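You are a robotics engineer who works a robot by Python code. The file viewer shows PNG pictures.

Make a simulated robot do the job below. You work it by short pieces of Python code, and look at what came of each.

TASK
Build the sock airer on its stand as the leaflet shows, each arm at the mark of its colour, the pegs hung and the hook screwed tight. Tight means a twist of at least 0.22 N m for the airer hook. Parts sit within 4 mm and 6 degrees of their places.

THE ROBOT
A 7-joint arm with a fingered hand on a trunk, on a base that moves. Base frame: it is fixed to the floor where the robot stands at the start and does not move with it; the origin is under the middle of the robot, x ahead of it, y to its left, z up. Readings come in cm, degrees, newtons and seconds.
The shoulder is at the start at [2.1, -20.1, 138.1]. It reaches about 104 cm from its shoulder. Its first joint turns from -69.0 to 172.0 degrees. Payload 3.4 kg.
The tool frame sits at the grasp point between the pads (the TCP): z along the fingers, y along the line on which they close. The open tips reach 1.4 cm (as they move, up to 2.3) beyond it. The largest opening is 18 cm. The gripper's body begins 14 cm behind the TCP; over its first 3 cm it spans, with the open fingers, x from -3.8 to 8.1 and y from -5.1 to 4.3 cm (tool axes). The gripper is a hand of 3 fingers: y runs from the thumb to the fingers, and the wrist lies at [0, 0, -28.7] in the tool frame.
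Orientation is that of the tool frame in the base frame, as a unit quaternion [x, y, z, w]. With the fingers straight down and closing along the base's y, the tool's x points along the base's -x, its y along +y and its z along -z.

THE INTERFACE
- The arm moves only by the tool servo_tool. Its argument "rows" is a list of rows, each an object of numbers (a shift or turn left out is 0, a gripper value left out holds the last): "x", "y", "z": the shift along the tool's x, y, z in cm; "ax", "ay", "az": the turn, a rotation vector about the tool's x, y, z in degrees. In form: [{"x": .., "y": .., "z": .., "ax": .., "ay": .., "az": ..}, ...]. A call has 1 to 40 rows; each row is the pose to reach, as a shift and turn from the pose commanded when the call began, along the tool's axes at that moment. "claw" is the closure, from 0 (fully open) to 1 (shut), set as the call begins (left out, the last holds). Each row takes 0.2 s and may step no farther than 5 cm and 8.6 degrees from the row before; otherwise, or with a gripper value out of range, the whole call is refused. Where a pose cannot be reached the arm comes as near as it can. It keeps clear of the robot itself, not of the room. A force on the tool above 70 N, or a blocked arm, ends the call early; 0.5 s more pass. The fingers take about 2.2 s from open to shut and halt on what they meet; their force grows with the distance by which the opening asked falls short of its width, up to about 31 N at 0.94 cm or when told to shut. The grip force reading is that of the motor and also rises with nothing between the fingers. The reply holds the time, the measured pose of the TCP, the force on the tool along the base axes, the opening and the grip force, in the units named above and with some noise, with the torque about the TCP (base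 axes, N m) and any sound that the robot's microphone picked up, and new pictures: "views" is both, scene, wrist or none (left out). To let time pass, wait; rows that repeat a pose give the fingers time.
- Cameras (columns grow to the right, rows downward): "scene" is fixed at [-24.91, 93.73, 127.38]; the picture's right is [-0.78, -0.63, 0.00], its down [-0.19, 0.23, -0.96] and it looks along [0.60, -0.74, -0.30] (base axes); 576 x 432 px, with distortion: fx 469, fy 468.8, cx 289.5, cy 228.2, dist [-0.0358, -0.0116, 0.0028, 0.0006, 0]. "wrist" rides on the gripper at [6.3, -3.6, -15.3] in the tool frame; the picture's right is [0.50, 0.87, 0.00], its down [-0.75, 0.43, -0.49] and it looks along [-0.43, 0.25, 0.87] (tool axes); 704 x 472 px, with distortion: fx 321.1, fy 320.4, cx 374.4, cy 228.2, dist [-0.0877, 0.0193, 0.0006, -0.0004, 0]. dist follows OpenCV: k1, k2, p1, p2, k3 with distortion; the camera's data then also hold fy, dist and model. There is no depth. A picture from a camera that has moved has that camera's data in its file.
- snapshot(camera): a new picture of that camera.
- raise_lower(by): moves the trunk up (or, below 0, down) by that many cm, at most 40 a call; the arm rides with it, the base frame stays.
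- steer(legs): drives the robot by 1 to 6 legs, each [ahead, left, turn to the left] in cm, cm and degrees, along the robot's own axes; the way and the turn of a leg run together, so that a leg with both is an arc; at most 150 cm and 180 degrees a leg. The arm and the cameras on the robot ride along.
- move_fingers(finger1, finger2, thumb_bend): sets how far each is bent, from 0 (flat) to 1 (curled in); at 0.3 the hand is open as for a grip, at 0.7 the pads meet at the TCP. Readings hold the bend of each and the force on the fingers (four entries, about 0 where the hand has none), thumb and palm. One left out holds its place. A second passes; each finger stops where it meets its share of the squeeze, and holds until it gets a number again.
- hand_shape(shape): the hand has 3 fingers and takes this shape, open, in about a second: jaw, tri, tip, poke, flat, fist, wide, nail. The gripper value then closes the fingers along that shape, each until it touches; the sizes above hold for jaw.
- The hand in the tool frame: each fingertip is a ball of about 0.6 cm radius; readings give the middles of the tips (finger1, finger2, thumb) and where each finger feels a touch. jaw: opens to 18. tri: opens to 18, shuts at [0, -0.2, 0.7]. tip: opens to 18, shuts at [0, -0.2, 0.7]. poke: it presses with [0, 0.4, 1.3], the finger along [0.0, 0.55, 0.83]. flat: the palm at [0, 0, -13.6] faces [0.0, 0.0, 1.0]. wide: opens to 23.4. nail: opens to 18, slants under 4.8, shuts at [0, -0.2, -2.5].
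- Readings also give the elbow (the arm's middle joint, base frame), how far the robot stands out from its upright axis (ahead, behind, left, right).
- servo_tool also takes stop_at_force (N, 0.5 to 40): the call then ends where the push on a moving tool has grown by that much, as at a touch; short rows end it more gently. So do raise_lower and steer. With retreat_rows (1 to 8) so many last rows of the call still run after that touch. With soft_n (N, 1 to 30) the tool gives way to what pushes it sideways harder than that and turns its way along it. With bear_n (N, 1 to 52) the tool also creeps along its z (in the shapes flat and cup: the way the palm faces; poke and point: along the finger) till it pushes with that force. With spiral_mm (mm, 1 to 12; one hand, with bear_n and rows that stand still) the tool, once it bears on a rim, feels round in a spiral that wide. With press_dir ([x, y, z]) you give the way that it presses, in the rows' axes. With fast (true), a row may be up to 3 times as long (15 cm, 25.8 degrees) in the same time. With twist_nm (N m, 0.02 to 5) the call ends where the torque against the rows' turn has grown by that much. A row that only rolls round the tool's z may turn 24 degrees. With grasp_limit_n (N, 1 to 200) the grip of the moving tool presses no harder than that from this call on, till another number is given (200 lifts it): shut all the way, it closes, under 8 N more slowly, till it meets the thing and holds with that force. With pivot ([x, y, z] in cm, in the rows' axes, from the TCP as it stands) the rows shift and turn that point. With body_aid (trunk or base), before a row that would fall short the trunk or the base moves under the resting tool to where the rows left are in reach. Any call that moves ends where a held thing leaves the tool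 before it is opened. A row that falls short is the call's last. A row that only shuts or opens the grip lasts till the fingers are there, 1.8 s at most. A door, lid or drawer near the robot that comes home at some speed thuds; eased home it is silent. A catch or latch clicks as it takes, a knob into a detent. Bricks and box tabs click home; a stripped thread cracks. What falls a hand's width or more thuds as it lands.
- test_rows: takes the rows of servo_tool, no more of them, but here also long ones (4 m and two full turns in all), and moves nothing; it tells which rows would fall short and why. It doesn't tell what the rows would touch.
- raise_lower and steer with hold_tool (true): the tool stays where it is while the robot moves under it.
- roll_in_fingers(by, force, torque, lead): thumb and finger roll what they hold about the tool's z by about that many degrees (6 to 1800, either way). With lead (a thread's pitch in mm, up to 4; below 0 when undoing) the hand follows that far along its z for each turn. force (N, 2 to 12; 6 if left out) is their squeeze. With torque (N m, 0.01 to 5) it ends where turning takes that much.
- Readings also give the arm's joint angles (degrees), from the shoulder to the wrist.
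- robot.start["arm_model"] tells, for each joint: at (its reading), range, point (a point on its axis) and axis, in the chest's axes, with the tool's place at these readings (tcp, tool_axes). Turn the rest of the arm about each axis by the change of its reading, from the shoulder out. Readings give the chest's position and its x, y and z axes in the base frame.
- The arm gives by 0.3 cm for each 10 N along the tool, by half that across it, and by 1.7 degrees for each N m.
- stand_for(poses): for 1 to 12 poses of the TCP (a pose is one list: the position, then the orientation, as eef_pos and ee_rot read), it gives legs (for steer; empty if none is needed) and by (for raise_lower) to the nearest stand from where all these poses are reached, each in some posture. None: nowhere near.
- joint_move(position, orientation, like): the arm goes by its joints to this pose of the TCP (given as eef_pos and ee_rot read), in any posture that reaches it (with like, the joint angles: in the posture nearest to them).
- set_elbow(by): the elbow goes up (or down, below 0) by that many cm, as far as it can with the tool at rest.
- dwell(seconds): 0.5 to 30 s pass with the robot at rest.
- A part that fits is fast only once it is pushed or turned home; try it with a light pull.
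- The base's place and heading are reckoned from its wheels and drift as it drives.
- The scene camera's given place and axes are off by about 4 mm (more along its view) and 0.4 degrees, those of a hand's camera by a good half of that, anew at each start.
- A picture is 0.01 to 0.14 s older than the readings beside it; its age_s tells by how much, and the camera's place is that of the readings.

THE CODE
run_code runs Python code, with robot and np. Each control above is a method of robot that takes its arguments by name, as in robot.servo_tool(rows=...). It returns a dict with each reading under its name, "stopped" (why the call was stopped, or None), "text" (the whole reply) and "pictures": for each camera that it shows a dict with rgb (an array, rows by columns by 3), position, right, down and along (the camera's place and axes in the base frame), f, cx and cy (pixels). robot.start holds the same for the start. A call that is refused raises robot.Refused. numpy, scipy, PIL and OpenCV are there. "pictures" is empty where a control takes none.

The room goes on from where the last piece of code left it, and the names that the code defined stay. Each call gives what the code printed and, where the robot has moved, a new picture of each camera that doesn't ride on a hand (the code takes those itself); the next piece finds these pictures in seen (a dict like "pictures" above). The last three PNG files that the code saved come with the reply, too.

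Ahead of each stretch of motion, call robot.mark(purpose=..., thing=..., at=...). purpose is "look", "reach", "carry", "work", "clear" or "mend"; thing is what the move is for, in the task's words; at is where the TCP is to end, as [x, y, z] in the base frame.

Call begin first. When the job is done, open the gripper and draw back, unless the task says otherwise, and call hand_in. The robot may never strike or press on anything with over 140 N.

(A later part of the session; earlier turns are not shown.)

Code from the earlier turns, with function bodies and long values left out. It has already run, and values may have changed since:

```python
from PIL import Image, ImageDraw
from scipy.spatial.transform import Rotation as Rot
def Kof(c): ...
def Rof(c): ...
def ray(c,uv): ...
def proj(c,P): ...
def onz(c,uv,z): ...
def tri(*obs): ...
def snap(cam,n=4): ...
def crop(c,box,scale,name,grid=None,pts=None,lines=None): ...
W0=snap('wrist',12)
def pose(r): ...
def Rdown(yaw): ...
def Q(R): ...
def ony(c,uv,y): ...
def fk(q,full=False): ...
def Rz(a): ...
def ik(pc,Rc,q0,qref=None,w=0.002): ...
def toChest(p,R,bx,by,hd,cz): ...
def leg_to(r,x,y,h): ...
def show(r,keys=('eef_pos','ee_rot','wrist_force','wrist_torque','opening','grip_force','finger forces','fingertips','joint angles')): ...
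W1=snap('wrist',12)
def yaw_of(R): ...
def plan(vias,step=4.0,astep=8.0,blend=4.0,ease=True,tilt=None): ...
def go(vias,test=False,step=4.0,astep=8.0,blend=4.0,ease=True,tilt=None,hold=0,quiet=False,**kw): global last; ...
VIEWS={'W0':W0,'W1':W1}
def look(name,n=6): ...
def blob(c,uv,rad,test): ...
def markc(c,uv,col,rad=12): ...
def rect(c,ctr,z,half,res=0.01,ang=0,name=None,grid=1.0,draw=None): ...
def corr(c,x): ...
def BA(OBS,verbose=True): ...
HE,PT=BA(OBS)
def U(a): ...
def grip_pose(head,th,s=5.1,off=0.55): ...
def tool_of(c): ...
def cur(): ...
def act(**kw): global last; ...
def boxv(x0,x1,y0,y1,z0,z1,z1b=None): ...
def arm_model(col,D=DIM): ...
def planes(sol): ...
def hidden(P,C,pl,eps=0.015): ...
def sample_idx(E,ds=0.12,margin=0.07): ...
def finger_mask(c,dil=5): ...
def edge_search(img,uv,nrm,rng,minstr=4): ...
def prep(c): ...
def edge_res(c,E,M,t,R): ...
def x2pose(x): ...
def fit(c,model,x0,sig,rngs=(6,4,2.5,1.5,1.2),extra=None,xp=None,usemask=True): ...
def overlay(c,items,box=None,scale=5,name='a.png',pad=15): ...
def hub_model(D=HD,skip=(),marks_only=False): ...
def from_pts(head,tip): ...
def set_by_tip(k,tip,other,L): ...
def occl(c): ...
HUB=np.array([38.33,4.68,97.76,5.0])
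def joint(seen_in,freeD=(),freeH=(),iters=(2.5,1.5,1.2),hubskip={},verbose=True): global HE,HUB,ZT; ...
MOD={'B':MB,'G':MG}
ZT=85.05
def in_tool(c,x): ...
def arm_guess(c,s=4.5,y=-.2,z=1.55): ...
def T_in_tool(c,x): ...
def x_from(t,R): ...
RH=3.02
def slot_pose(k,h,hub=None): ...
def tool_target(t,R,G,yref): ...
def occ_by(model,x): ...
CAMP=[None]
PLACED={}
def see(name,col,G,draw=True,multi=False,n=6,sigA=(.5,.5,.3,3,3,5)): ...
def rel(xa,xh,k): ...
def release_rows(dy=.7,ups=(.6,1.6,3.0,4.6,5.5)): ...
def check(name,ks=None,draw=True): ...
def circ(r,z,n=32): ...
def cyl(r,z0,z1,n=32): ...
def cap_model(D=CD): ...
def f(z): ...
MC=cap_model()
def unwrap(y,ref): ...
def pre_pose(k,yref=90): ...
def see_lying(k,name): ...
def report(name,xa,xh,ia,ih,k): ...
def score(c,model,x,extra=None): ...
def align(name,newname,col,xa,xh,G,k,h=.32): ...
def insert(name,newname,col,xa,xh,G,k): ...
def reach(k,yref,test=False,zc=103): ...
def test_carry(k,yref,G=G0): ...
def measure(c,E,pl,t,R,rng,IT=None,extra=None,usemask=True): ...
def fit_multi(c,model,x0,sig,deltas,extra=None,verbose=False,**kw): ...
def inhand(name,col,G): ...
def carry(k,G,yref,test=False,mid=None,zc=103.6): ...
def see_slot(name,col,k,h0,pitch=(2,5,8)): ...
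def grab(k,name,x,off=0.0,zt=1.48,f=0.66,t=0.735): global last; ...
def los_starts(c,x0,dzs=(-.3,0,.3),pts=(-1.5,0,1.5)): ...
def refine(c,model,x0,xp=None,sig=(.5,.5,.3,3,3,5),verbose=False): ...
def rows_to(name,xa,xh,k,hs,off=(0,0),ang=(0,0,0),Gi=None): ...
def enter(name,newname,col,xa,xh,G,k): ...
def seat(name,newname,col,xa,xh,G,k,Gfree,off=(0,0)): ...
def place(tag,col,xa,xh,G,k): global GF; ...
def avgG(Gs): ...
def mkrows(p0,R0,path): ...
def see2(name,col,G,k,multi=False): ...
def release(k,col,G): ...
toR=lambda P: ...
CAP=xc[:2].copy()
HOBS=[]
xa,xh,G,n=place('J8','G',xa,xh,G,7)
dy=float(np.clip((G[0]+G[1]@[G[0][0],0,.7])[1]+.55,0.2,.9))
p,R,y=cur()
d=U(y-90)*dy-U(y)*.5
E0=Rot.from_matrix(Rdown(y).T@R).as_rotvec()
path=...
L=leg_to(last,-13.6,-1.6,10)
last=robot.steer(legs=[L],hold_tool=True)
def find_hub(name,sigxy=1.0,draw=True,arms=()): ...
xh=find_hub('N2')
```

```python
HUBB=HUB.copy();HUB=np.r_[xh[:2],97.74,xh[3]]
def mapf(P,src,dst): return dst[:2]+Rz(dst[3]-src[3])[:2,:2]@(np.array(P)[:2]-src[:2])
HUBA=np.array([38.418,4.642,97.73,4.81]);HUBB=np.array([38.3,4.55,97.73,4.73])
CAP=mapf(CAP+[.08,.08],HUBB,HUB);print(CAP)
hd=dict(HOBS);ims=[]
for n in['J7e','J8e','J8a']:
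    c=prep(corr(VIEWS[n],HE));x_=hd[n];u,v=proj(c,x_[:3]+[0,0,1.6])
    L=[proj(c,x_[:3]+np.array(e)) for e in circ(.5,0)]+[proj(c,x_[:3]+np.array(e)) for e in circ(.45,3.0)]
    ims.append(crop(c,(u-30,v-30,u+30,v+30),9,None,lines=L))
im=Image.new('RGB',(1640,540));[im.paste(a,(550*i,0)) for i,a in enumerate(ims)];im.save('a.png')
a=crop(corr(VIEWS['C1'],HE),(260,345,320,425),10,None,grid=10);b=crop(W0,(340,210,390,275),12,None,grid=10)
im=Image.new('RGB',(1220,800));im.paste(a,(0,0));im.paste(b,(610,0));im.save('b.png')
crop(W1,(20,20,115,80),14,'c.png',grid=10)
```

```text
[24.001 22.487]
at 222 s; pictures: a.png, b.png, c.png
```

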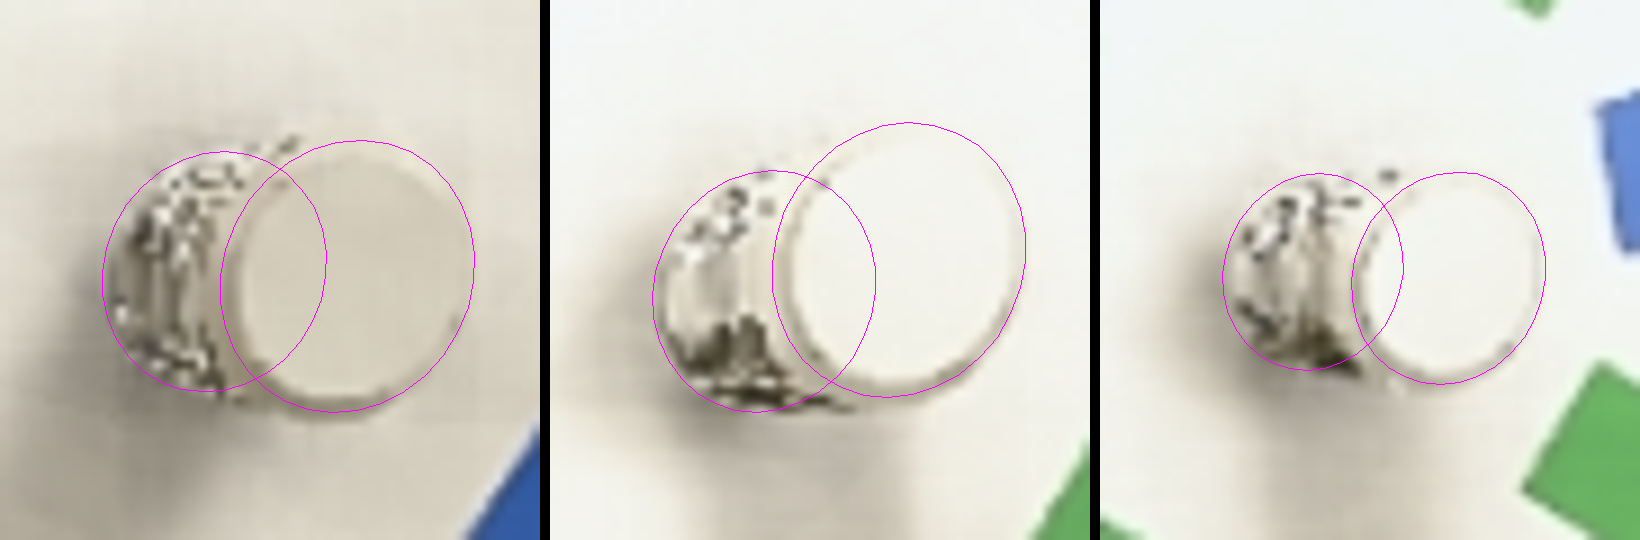

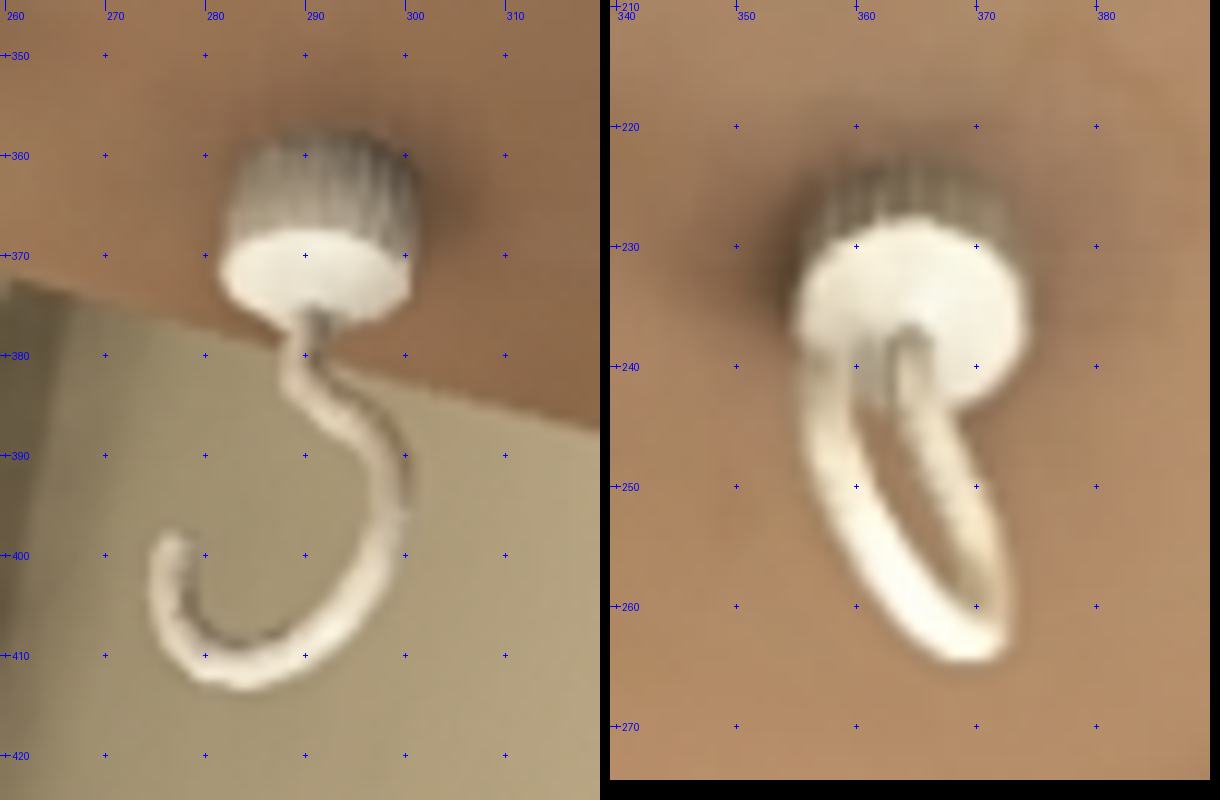

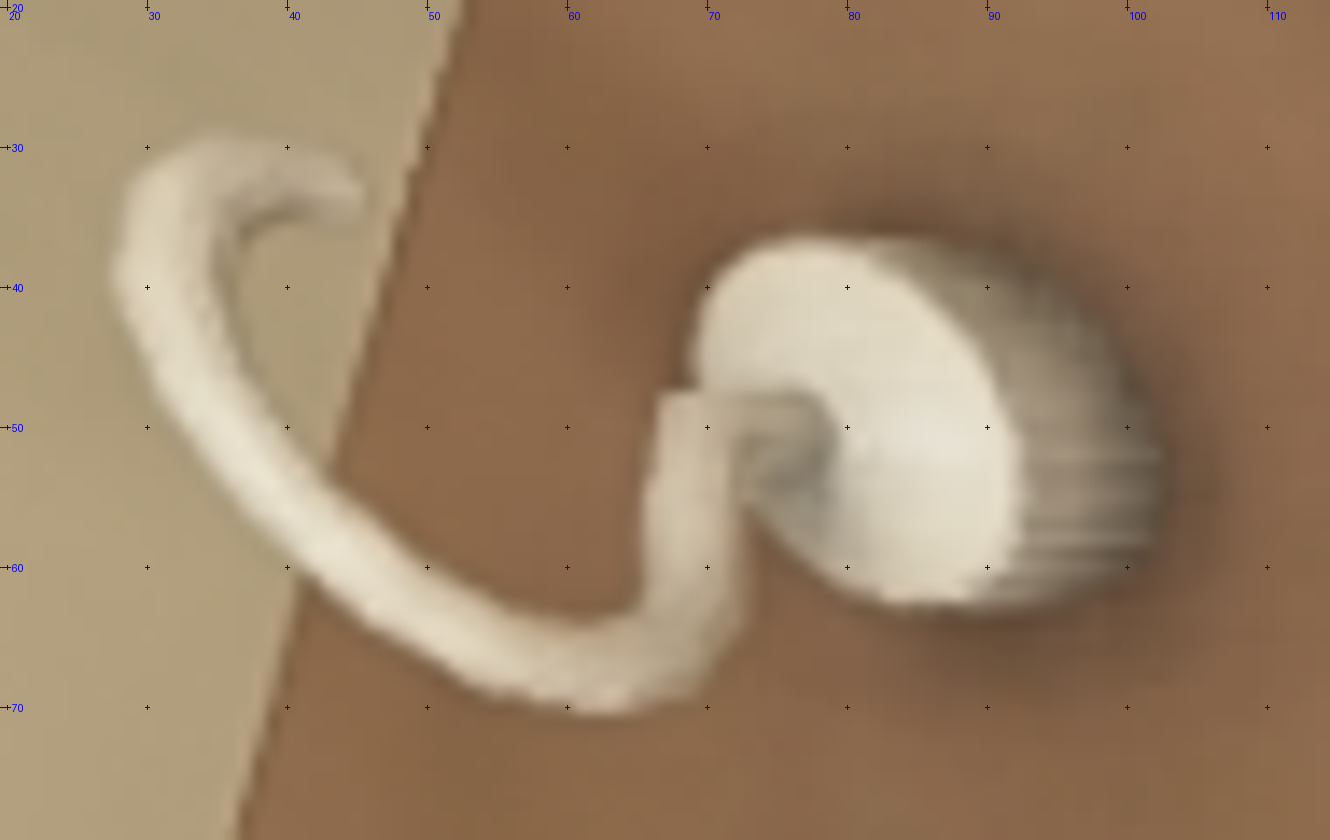

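```python
cA=corr(VIEWS['C1'],HE);cB=corr(W1,HE);cZ=corr(W0,HE)
print('knob top centre',tri((cA,(291,372)),(cB,(80.7,49.6))))
print('stem base',tri((cA,(290.5,377)),(cB,(76.5,50.5))))
print('bend',tri((cA,(289.5,382)),(cB,(69,49.5))))
print('tip',tri((cA,(277,399)),(cB,(44,33))))
print('w0',tri((cZ,(364.6,236)),(cB,(80.7,49.6))))
print('bottom',onz(cA,(292,357.3),85.05),onz(cB,(103,54),85.05),[onz(cA,uv,87) for uv in[(281.3,371.5),(300.8,372.5),(291,367.2)]])
HK=tri((cA,(291,372)),(cB,(80.7,49.6)))[0];tip=tri((cA,(277,399)),(cB,(44,33)))[0]
a=np.degrees(np.arctan2(*(tip-HK)[1::-1]));print(a)
def onplane(c,uv,P0,n):
    d=ray(c,uv);return c['position']+d*((P0-c['position'])@n)/(d@n)
for uv in[(289.5,382),(294,386),(298.3,391),(298.3,399),(294,407),(285,411.3),(279,409.5),(276.3,403),(277,399)]:
    P=onplane(cA,uv,HK,U(a+90));print(uv,((P-HK)@U(a)).round(2),(P[2]-85.05).round(2))
```

```text
knob top centre (array([ 54.725, -43.406,  86.987]), [array([0.5, 0.4]), array([ 0.4, -0.7])])
stem base (array([ 54.613, -43.127,  88.054]), [array([0.5, 0.3]), array([ 0.4, -0.6])])
bend (array([ 54.744, -43.473,  88.748]), [array([0.6, 0.4]), array([ 0.5, -0.8])])
tip (array([ 53.524, -44.654,  91.409]), [array([0.4, 0.3]), array([ 0.4, -0.6])])
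w0 (array([ 54.735, -43.249,  87.285]), [array([ 0.1, -0.3]), array([-0.3,  0.3])])
bottom [ 53.887 -42.237  85.05 ] [ 54.3   -41.993  85.05 ] [array([ 53.179, -44.074,  87.   ]), array([ 56.02 , -42.578,  87.   ]), array([ 53.871, -42.059,  87.   ])]
-133.86953560451752
(289.5, 382) 0.12 3.64
(294, 386) -0.73 4.44
(298.3, 391) -1.54 5.38
(298.3, 399) -1.68 6.71
(294, 407) -1.13 7.9
(285, 411.3) 0.22 8.41
(279, 409.5) 1.22 8.03
(276.3, 403) 1.82 6.94
(277, 399) 1.81 6.3
at 222 s; pictures: none, as the robot has not moved
```

```python
HOOK=mapf([54.75,-43.35],HUBA,HUB);print(HOOK)
robot.mark(purpose='reach',thing='cap',at=[CAP[0],CAP[1],86.9])
go([(CAP[0],CAP[1],103.5,137),(CAP[0],CAP[1],90,137)],blend=4,step=3.5,claw=0.72)
c=corr(look('K4'),HE);xc,inf=fit_multi(c,MC,[*CAP,ZT,0,0,0],[.5,.5,.1,.01,.2,.2],[(0,0,0,0),(.3,.3,0,0),(-.3,-.3,0,0)]);print(xc,inf['n'],inf['med'],T_in_tool(VIEWS['K4'],xc)[0])
overlay(c,[(MC,xc)],scale=5)
```

```text
[ 54.17  -43.485]
stopped: None | eef_pos: [23.94, 22.43, 89.97] | ee_rot: [0.364, 0.931, 0.002, 0.001] | wrist_force: [-0.7, 0.2, -0.1] | wrist_torque: [0.02, -0.01, -0.03] | opening: 5.08 | grip_force: 0.2 | finger forces: [0.1, 0.1, 0.0, 0.0, 0.0, 0.1] | fingertips: [[2.73, 1.59, 0.74], [-2.71, 1.6, 0.68], [0.09, -3.15, 0.69]] | joint angles: [65.2, 3.7, -95.7, 101.5, 63.9, -88.3, 62.2]
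[24.084 22.513 85.078  0.     0.087 -0.067] 245 0.26 [-0.086  0.238  4.914]
at 226 s; pictures: scene, a.png
```

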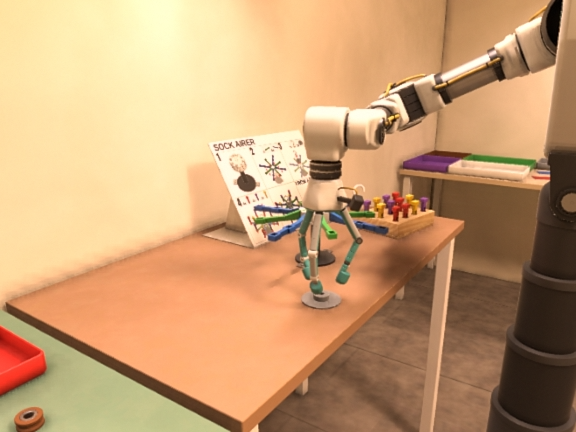

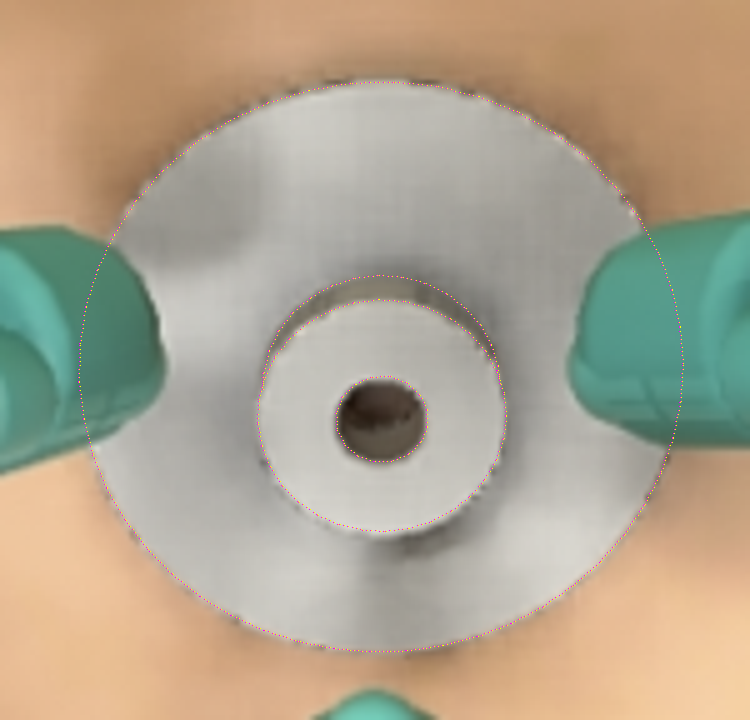

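```python
go([(xc[0],xc[1],88.2,137),(xc[0],xc[1],86.92,137)],step=.5,blend=.6,stop_at_force=2.5)
act(rows=[{}],claw=1.0,grasp_limit_n=14);print(last.get('touch'),last['bend'])
c=corr(look('K5'),HE);xc2,inf=fit_multi(c,MC,xc,[.5,.5,.2,.01,2,2],[(0,0,0,0),(.2,.2,0,0),(-.2,-.2,0,0)]);GC=T_in_tool(VIEWS['K5'],xc2);print(xc2,inf['n'],inf['med'],GC[0])
overlay(c,[(MC,xc2)],scale=5)
```

```text
stopped: None | eef_pos: [24.21, 22.65, 86.85] | ee_rot: [0.364, 0.931, 0.002, 0.001] | wrist_force: [0.1, -0.7, 0.7] | wrist_torque: [0.0, 0.0, -0.01] | opening: 5.08 | grip_force: 0.1 | finger forces: [0.0, 0.0, 0.0, 0.1, 0.0, 0.0] | fingertips: [[2.73, 1.59, 0.74], [-2.71, 1.6, 0.68], [0.09, -3.15, 0.69]] | joint angles: [63.0, 3.1, -97.4, 98.1, 61.6, -85.7, 60.6]
stopped: None | eef_pos: [24.23, 22.68, 86.88] | ee_rot: [0.364, 0.931, 0.002, 0.001] | wrist_force: [-0.2, -0.4, 0.7] | wrist_torque: [-0.01, -0.03, 0.01] | opening: 2.84 | grip_force: 14.1 | finger forces: [12.0, 12.2, 0.1, 0.0, 12.9, 0.0] | fingertips: [[1.71, 0.97, 0.76], [-1.54, 1.12, 0.73], [0.01, -1.83, 0.58]] | joint angles: [63.1, 3.0, -97.4, 98.0, 61.7, -85.7, 60.6]
[[1.41, 0.79, 0.7], [-1.23, 0.94, 0.67], [-0.08, -1.52, 0.59]] [0.64, 0.64, 0.64]
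[24.248 22.816 85.298  0.     1.417 -0.444] 193 0.18 [0.092 0.071 1.684]
at 229 s; pictures: scene, a.png
```

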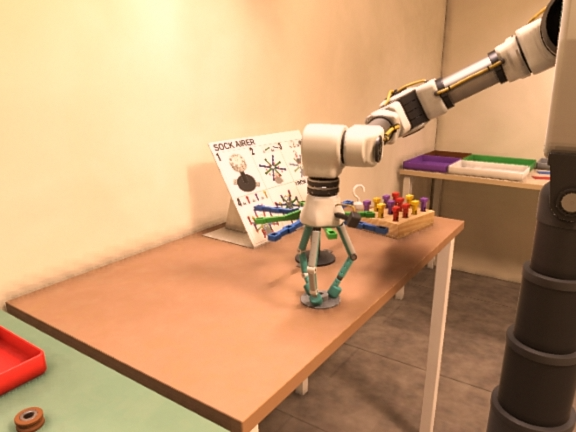

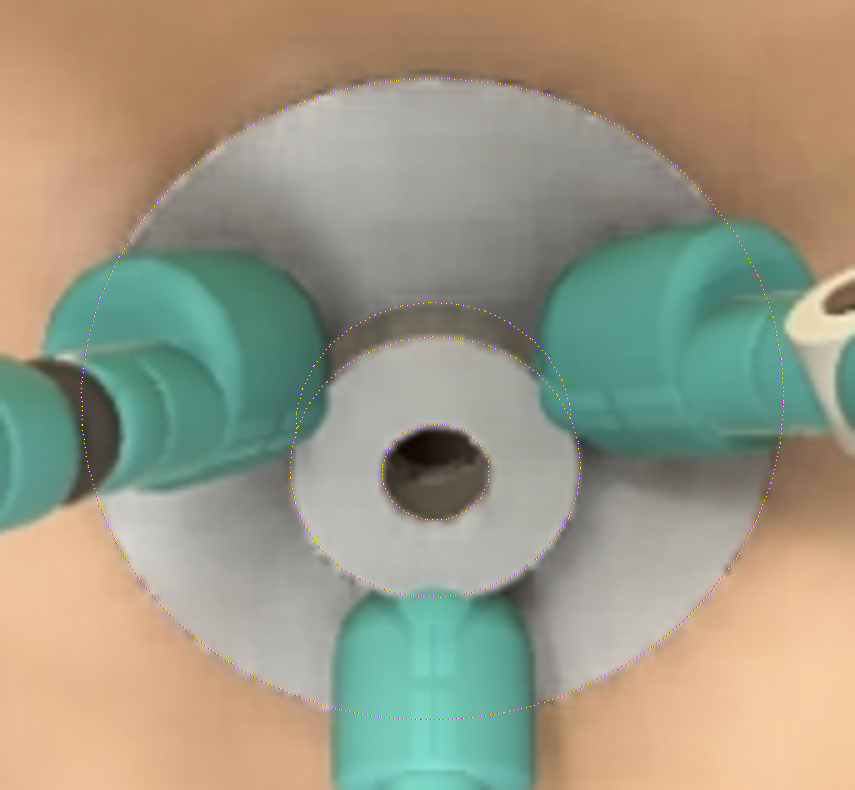

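```python
def arm_in_hub(k,sag=2.4): return RH*U(45*k)+[0,0,-2.23]-0.02*U(45*k),Rot.from_euler('ZYX',[45*k,sag,0],degrees=True).as_matrix()
def airer_model(ks=range(8),rmin=4.2):
    Es=[];sol=[]
    for k in ks:
        E,s=MOD['B' if k%2==0 else 'G'];t,R=arm_in_hub(k);E=E[E[:,:,0].min(1)>=rmin-3.15];Es.append(E@R.T+t);sol+=[v@R.T+t for v in s[2:]]
    return np.vstack(Es),sol
MA=airer_model()
def sample_idx(E,ds=0.12,margin=0.07):
    I=[];T=[]
    for i,(a,b) in enumerate(E):
        L=np.linalg.norm(b-a);n=max(1,int((L-2*margin)/ds)+1)
        t=np.linspace(margin/L,1-margin/L,n) if n>1 else [.5]
        I+=[i]*n;T+=list(t)
    return np.array(I),np.array(T)
def fit_airer(c,extra=None,x0=None,rngs=(5,3,2,1.5)):
    x0=np.r_[HUB,0,0] if x0 is None else x0
    return fit(c,MA,x0,[.5,.5,.06,1,.15,.15],rngs=rngs,extra=extra,xp=np.r_[HUB,0,0])
c=prep(corr(VIEWS['N2'],HE));xr,inf=fit_airer(c);print('check',xr-xh,inf)
robot.mark(purpose='carry',thing='cap onto the stud of the hub',at=[HUB[0],HUB[1],99.55])
p,R,y=cur()
go([(p[0],p[1],104.5,y),(HUB[0],HUB[1],104.5,y),(HUB[0],HUB[1],103.3,y)],blend=4,step=3.5)
def see_cap(name):
    c=prep(corr(look(name),HE));CAMP[0]=c['position'];p,R=tool_of(VIEWS[name])
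    x0=x_from(p+R@np.r_[GC[0][:2],1.8],np.eye(3))
    xc,ic=fit_multi(c,MC,x0,[.4,.4,.05,.01,1.5,1.5],[(0,0,0,0),(.15,.15,0,0),(-.15,-.15,0,0)],rngs=(4,2.5,1.5,1.2))
    xr,ir=fit_airer(c,occ_by(MC,xc));print(name,'cap',xc,ic['n'],ic['med'],'airer',xr,ir['n'],ir['med']);print('cap - hub',xc[:3]-xr[:3],'in tool',T_in_tool(VIEWS[name],xc)[0])
    overlay(c,[(MC,xc),(MA,xr)],box=(180,20,580,330),scale=3.5);return xc,xr
xc,xr=see_cap('K6')
```

```text
check [ 0.017  0.011  0.     0.007  0.105 -0.131] {'n': 1806, 'med': 0.21, 'sd': array([0.004, 0.005, 0.01 , 0.014, 0.064, 0.045])}
stopped: None | eef_pos: [38.08, 4.46, 103.17] | ee_rot: [0.365, 0.931, -0.002, 0.0] | wrist_force: [-0.7, 0.5, -0.3] | wrist_torque: [0.01, 0.03, 0.0] | opening: 2.87 | grip_force: 14.1 | finger forces: [12.3, 13.1, 0.0, 0.0, 13.3, 0.0] | fingertips: [[1.71, 0.97, 0.76], [-1.71, 0.9, 0.72], [0.01, -1.83, 0.58]] | joint angles: [74.4, 28.8, -80.6, 111.6, 77.6, -97.0, 43.7]
K6 cap [ 38.147   4.452 101.654  -0.      1.01   -1.29 ] 190 0.36 airer [38.342  4.633 97.812  4.39  -0.057  0.002] 1968 0.2
cap - hub [-0.195 -0.181  3.842] in tool [0.062 0.075 1.686]
at 232 s; pictures: scene, a.png
```

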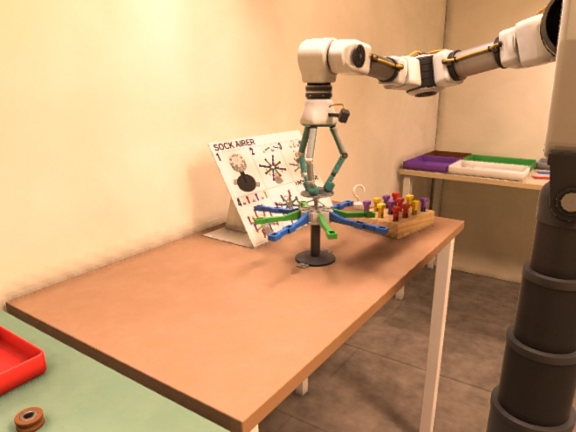

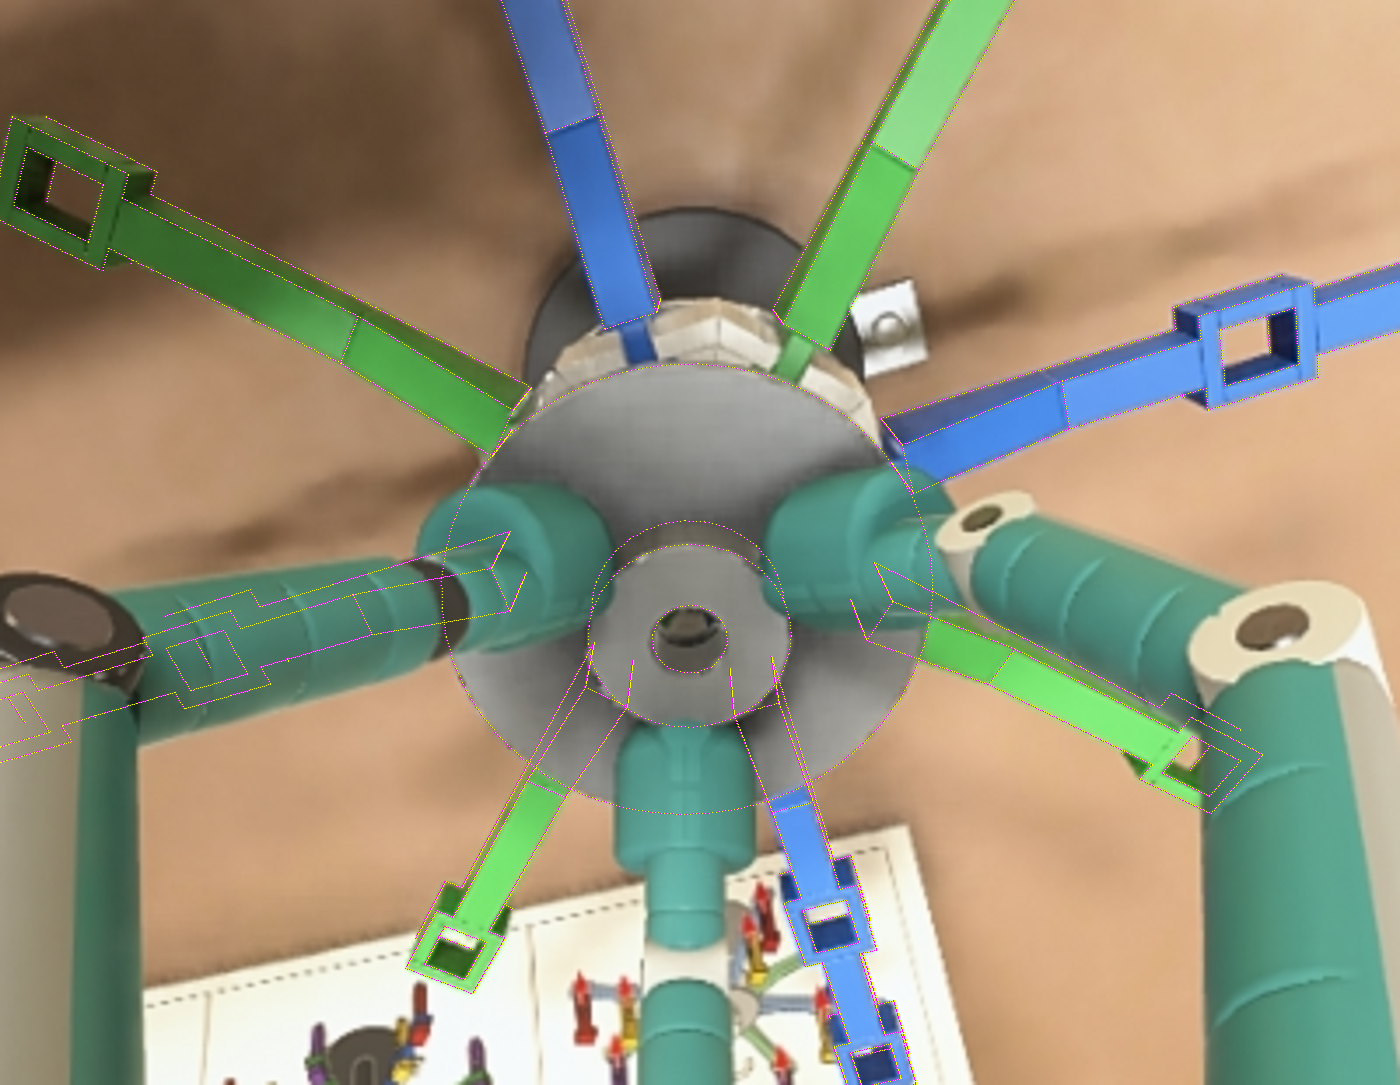

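```python
import inspect
print(cur())
print(last['text'])
```

```text
(array([ 38.138,   4.362, 103.341]), array([[-0.732,  0.682,  0.002],
       [ 0.682,  0.732, -0.004],
       [-0.004, -0.002, -1.   ]]), np.float64(137.0207946242637))
clock: 232.4
eef_pos: [38.08, 4.46, 103.17]
ee_rot: [0.365, 0.931, -0.002, 0.0]
wrist_force: [-0.7, 0.5, -0.3]
wrist_torque: [0.01, 0.03, 0.0]
opening: 2.87
grip_force: 14.1
shape: jaw
bend: [0.64, 0.64, 0.64]
finger forces: [12.3, 13.1, 0.0, 0.0, 13.3, 0.0]
fingertips: [[1.71, 0.97, 0.76], [-1.71, 0.9, 0.72], [0.01, -1.83, 0.58]]
touch: [[1.42, 0.84, 0.73], [-1.38, 0.93, 0.65], [0.02, -1.45, 0.6]]
joint angles: [74.4, 28.8, -80.6, 111.6, 77.6, -97.0, 43.7]
elbow: [28.01, -30.34, 128.75]
joints allow a turn about the tool's z of: [130.0, -210.0]
trunk travel left (down, up): [-48.3, 5.9]
robot x, y, heading: [-13.62, -1.45, 9.8]
stands out: [58.5, 28.7, 25.7, 43.2]
chest position: [-12.87, -1.75, 137.63]
chest axes: [[0.9851, 0.1718, -0.005], [-0.1718, 0.9851, 0.0032], [0.0054, -0.0023, 1.0]]
at 232 s; pictures: none, as the robot has not moved
```

```python
xc,xr=see_cap('K7'); xc2,xr2=see_cap('K8')
```

```text
K7 cap [ 38.149   4.452 101.653  -0.      0.985  -1.257] 190 0.37 airer [38.342  4.633 97.812  4.39  -0.055  0.003] 1968 0.2
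cap - hub [-0.193 -0.181  3.841] in tool [0.06  0.076 1.687]
K8 cap [ 38.147   4.452 101.655  -0.      0.998  -1.255] 190 0.36 airer [38.342  4.634 97.813  4.39  -0.056 -0.   ] 1967 0.2
cap - hub [-0.195 -0.182  3.843] in tool [0.062 0.074 1.685]
at 232 s; pictures: a.png
```

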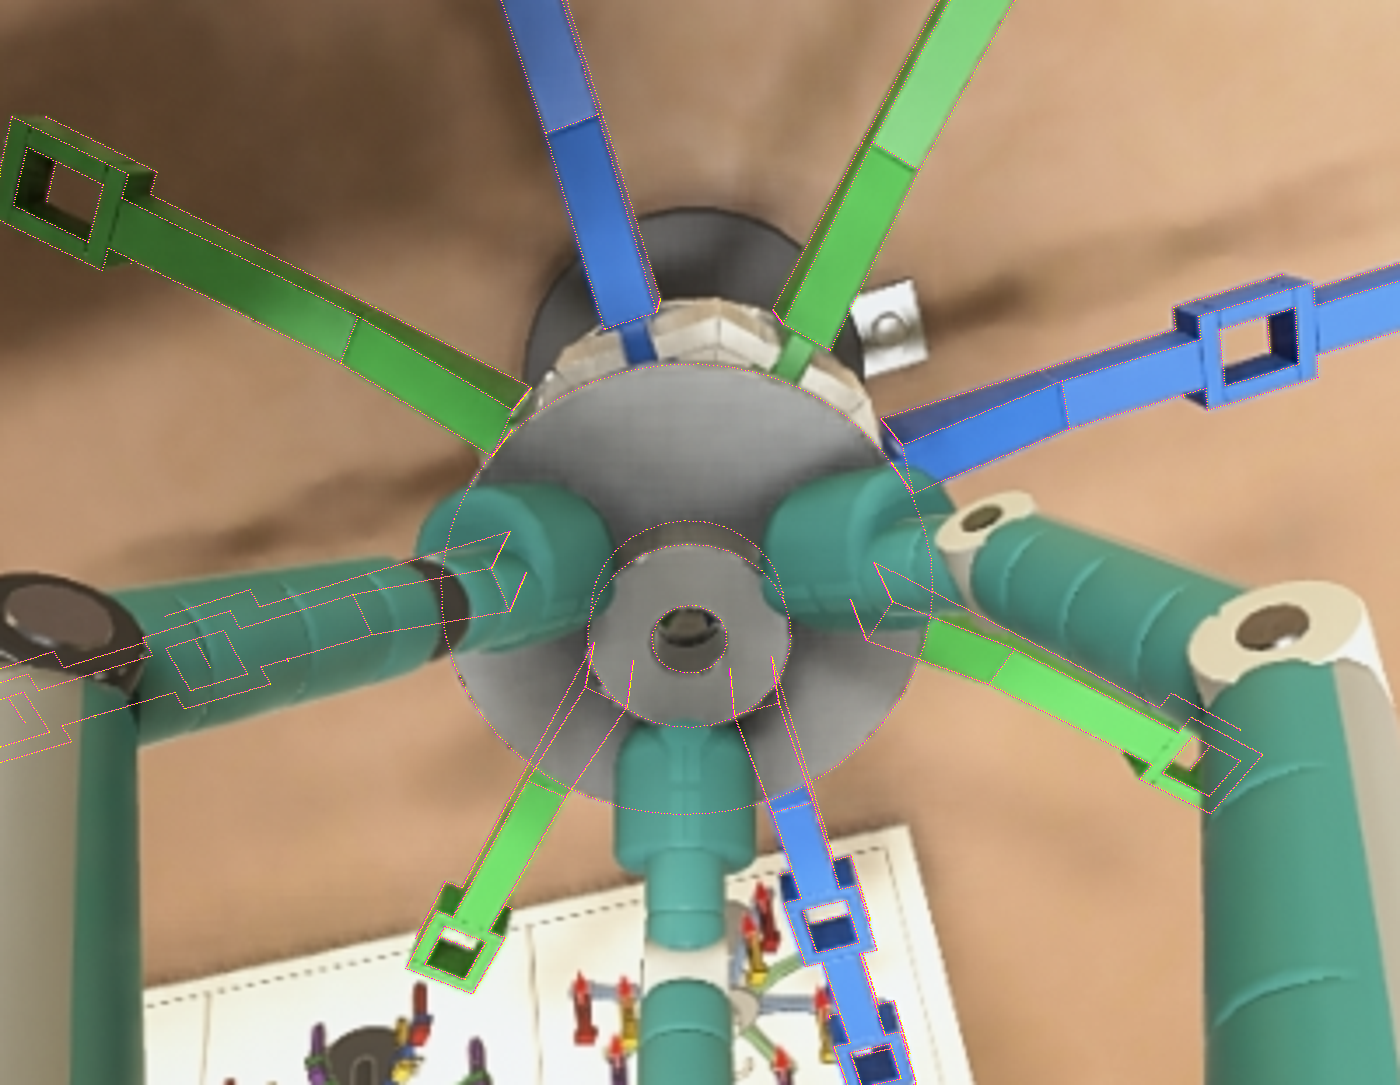

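```python
def rel(d,dyaw=0,n=1,hold=0,**kw):
    """world-frame shift d from the commanded pose, in n rows"""
    p,R,y=cur(); dt=R.T@np.array(d,float)
    rows=[dict(x=dt[0]*i/n,y=dt[1]*i/n,z=dt[2]*i/n,az=-dyaw*i/n) for i in range(1,n+1)]
    rows+=[rows[-1]]*hold
    return act(rows=rows,**kw)
rel([.19,.18,-.5],n=2)
xc,xr=see_cap('K9')
```

```text
stopped: None | eef_pos: [38.17, 4.85, 102.61] | ee_rot: [0.366, 0.931, -0.002, 0.001] | wrist_force: [-0.9, -0.4, -0.5] | wrist_torque: [-0.01, -0.01, 0.0] | opening: 2.86 | grip_force: 13.5 | finger forces: [12.4, 13.1, 0.0, 0.0, 12.8, 0.0] | fingertips: [[1.71, 0.97, 0.76], [-1.71, 0.9, 0.72], [0.01, -1.83, 0.58]] | joint angles: [74.1, 28.3, -80.9, 110.9, 77.0, -96.6, 43.5]
K9 cap [ 38.162   4.943 101.098   0.      0.803  -1.013] 192 0.35 airer [38.204  4.8   97.836  4.558 -0.033 -0.057] 2012 0.2
cap - hub [-0.042  0.143  3.262] in tool [0.051 0.075 1.7  ]
at 233 s; pictures: scene, a.png
```

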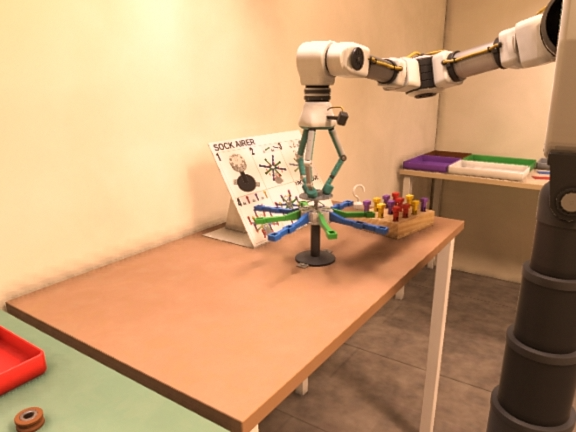

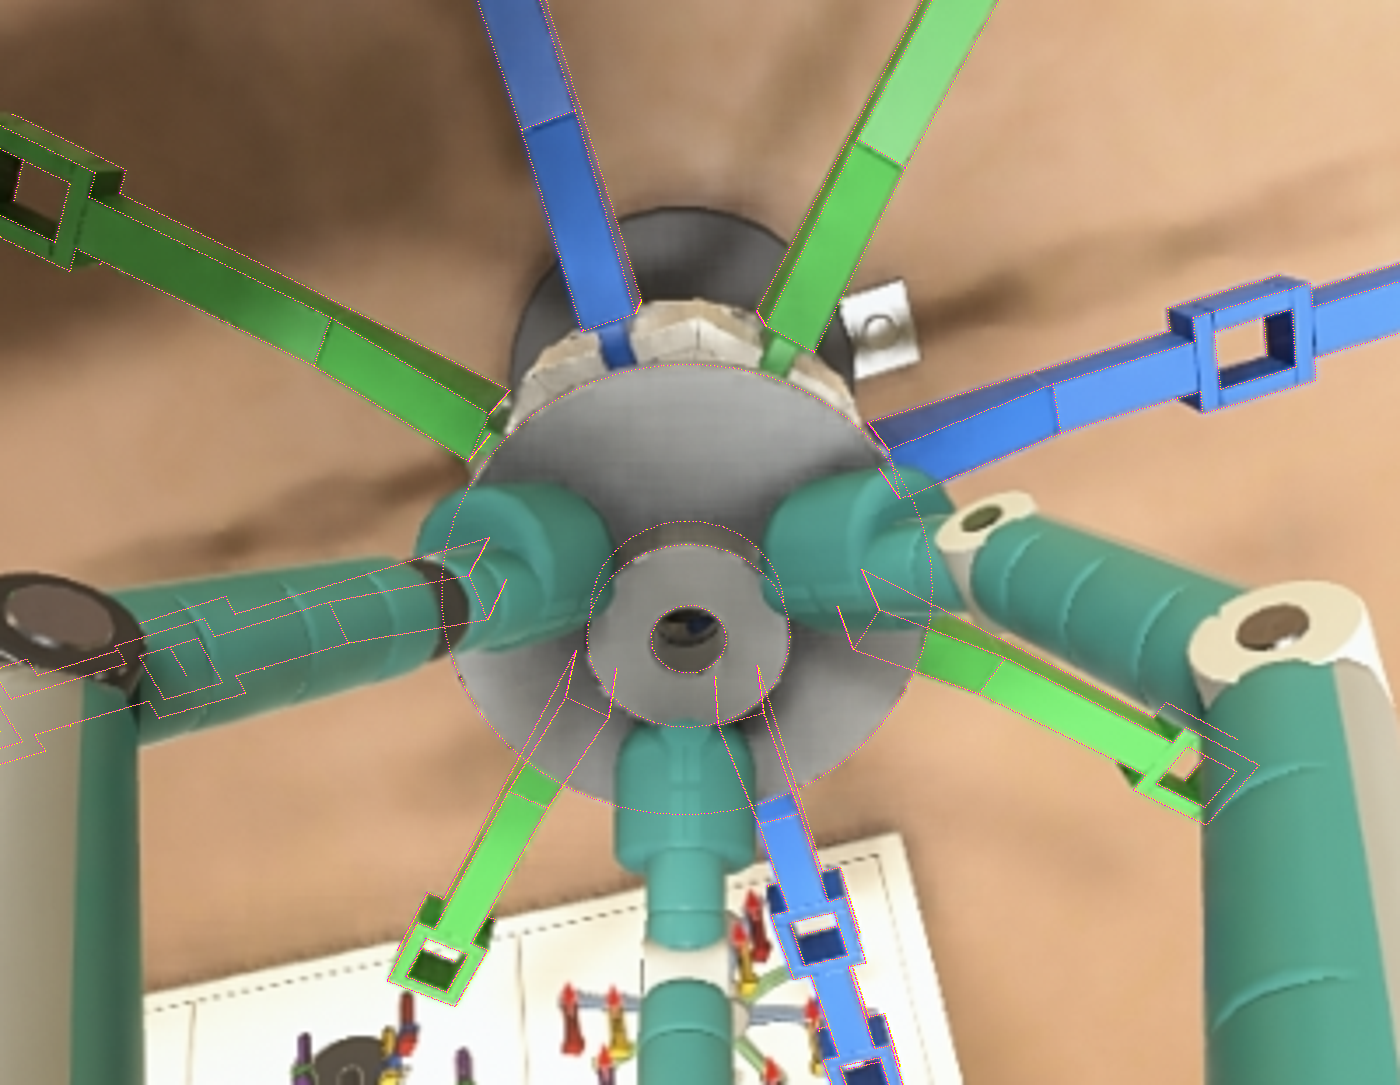

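```python
p,R,y=cur()
path=[np.array([.03,-.10,-.1]),np.array([.03,-.10,-.4]),np.array([.03,-.10,-.8]),np.array([.03,-.10,-1.2])]
rows=[dict(zip('xyz',R.T@d)) for d in path]
act(rows=rows,stop_at_force=4)
xc,xr=see_cap('K10')
```

```text
stopped: None | eef_pos: [38.16, 4.8, 101.52] | ee_rot: [0.365, 0.931, -0.003, 0.001] | wrist_force: [-0.2, -1.2, -0.4] | wrist_torque: [0.02, 0.01, 0.0] | opening: 2.89 | grip_force: 14.1 | finger forces: [11.9, 13.1, 0.0, 0.1, 13.7, 0.1] | fingertips: [[1.63, 1.03, 0.63], [-1.71, 0.9, 0.72], [0.01, -1.83, 0.58]] | joint angles: [74.0, 28.4, -82.5, 110.5, 76.4, -95.1, 43.4]
K10 cap [38.192  4.819 99.867 -0.     0.828 -0.986] 193 0.34 airer [38.228  4.751 97.768  4.575  0.007 -0.041] 2042 0.21
cap - hub [-0.036  0.068  2.099] in tool [0.043 0.043 1.686]
at 235 s; pictures: scene, a.png
```

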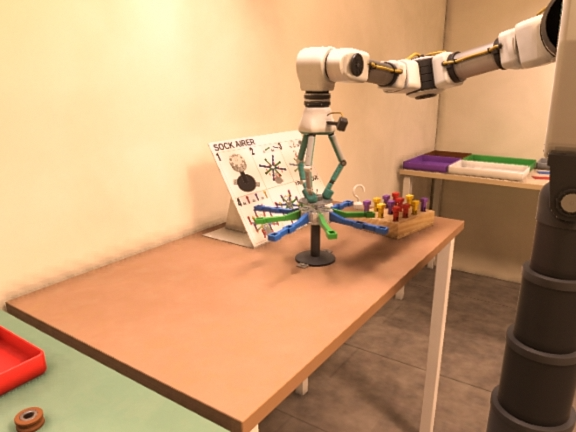

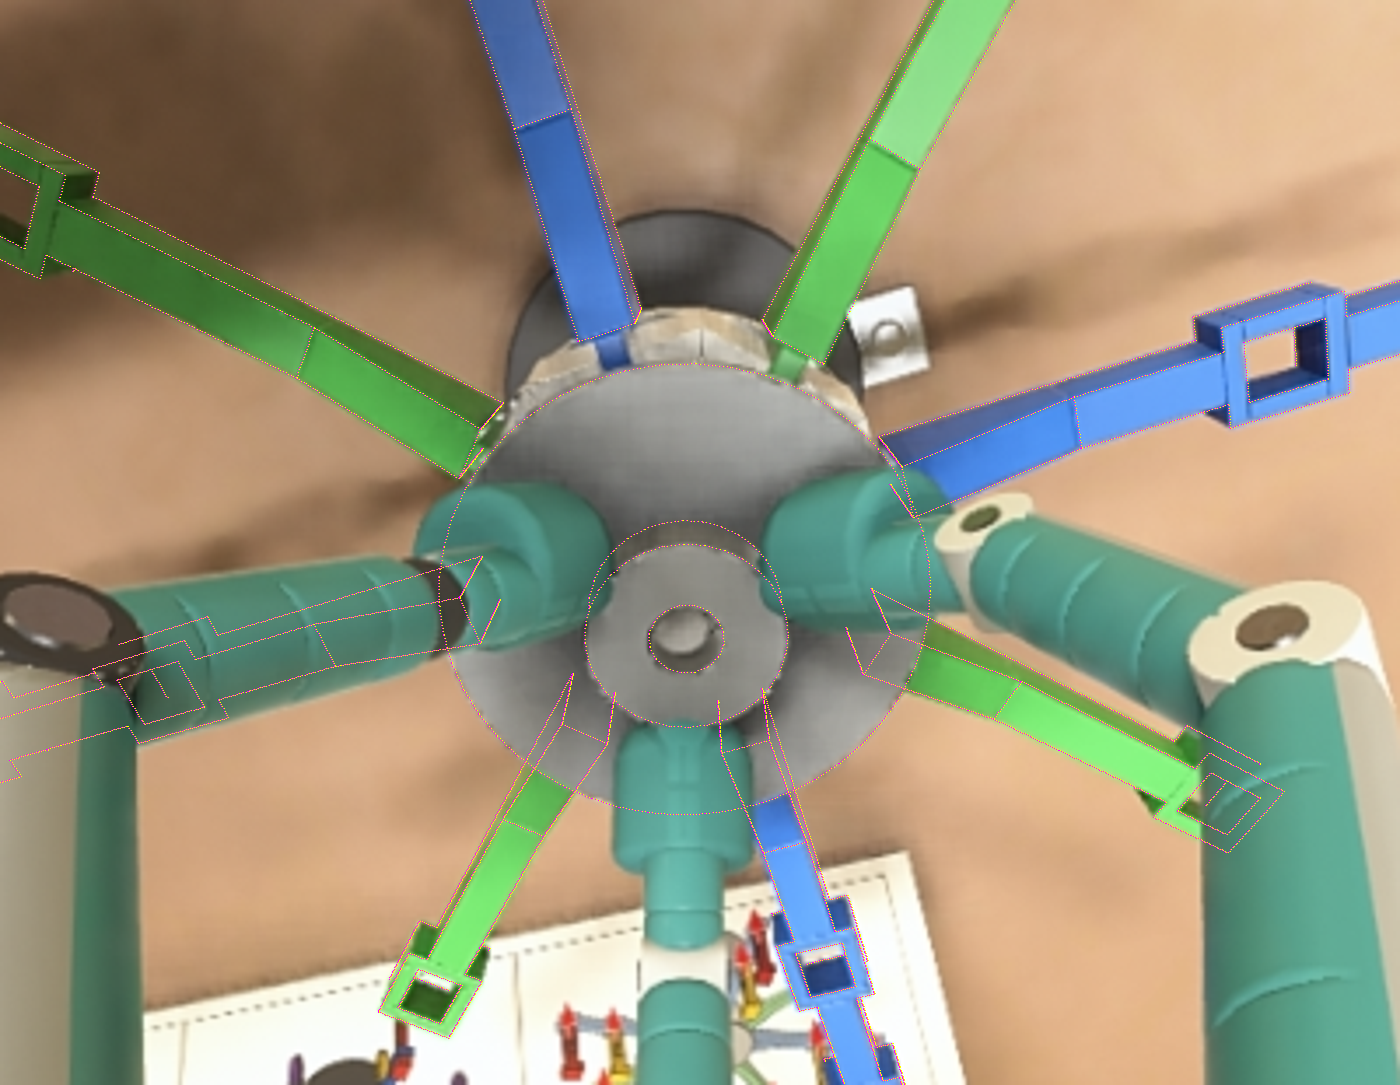

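```python
p,R,y=cur()
path=[np.array([.0,-.03,-z]) for z in (.5,1.0,1.5,1.85,2.05,2.2,2.35)]
rows=[dict(zip('xyz',R.T@d)) for d in path]
act(rows=rows,stop_at_force=4)
xc,xr=see_cap('K11')
```

```text
stopped: stopped in row 7: the force on the tool changed by as much as was asked; the commanded pose now lies on the row's line, as far along as the tool got | eef_pos: [38.21, 4.59, 99.34] | ee_rot: [0.365, 0.931, -0.002, 0.002] | wrist_force: [0.3, 0.0, 1.5] | wrist_torque: [0.02, -0.01, -0.02] | opening: 2.6 | grip_force: 14.1 | finger forces: [11.6, 11.1, 0.0, 0.0, 12.0, 0.0] | fingertips: [[1.37, 0.79, 0.62], [-1.31, 0.77, 0.64], [0.0, -1.62, 0.63]] | joint angles: [72.3, 28.5, -83.5, 109.8, 74.2, -93.6, 42.7]
K11 cap [38.363  4.723 97.69   0.    -0.84  -0.596] 173 0.39 airer [38.285  4.793 97.705  4.516 -0.039 -0.054] 2174 0.23
cap - hub [ 0.078 -0.071 -0.016] in tool [-0.002  0.057  1.711]
at 237 s; pictures: scene, a.png
```

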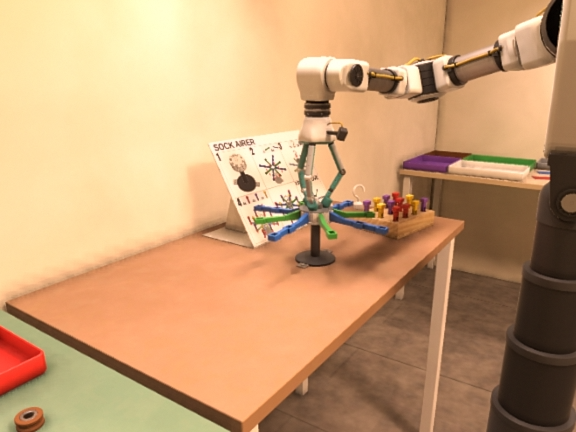

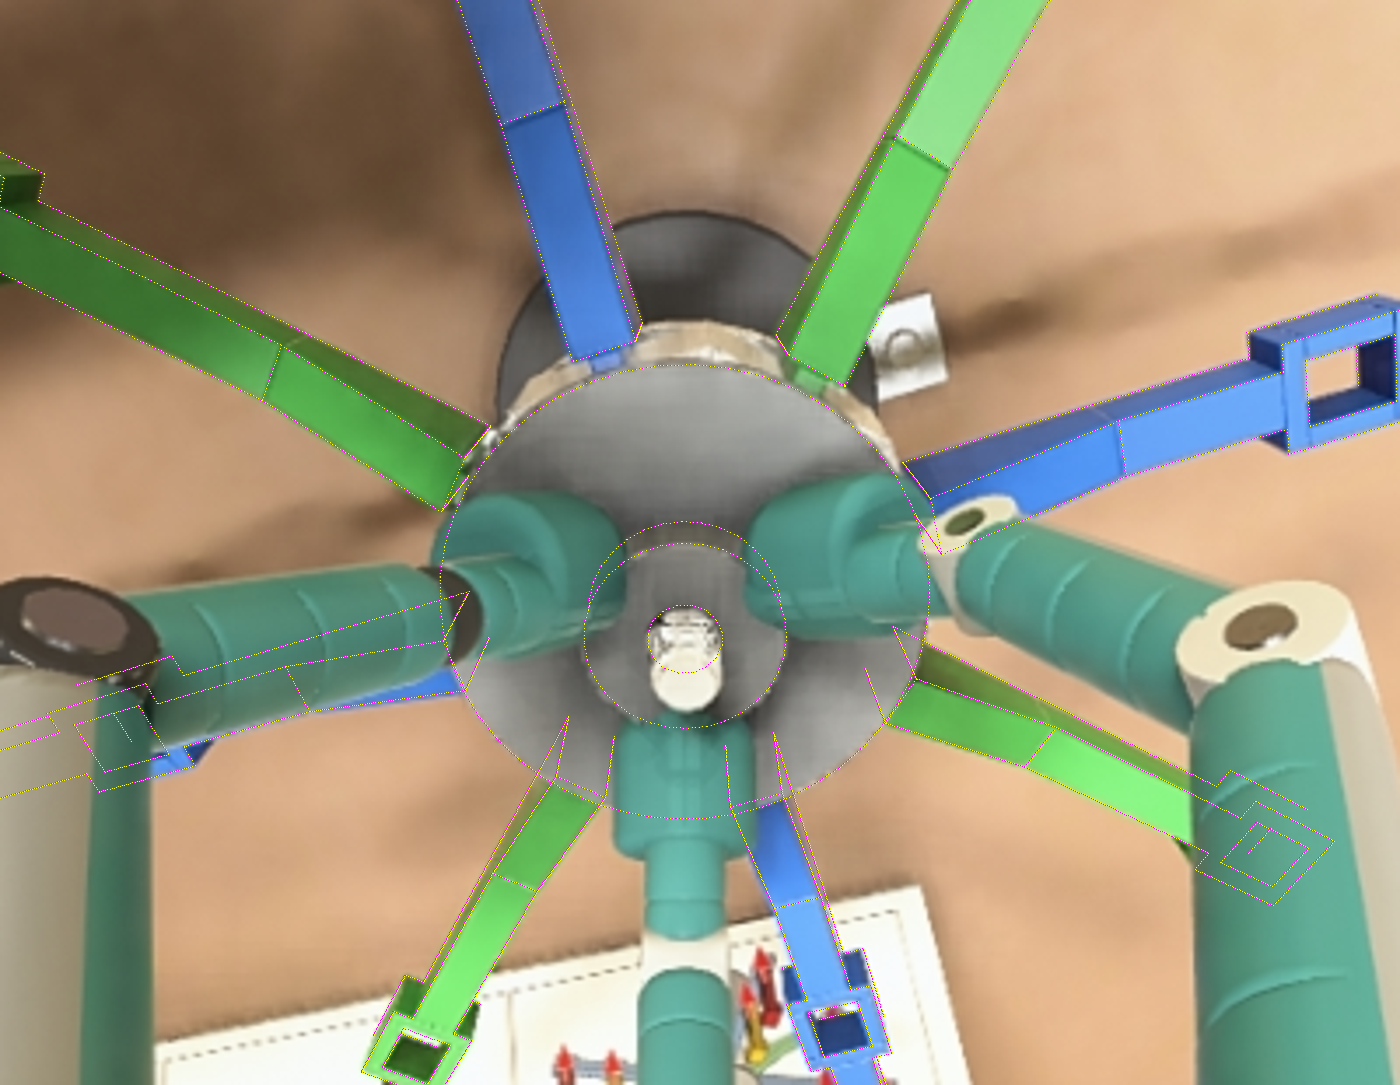

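```python
print(HOOK, HUB, ZT)
p,R,y=cur()
go([(p[0],p[1],105.5,y+3),(54.2,-43.5,104,190),(54.2,-43.5,97.5,190)],test=True,blend=5)
c=corr(VIEWS['C1'],HE); print(c['position'],c['along'])
Image.fromarray(c['rgb']).resize((1408,944),Image.BICUBIC).save('a.png')
```

```text
[ 54.17  -43.485] [38.163  4.617 97.74   4.422] 85.05
17 rows: every row is in reach
[ 32.761   2.918 117.017] [ 0.405 -0.412 -0.816]
at 237 s; pictures: scene, a.png
```

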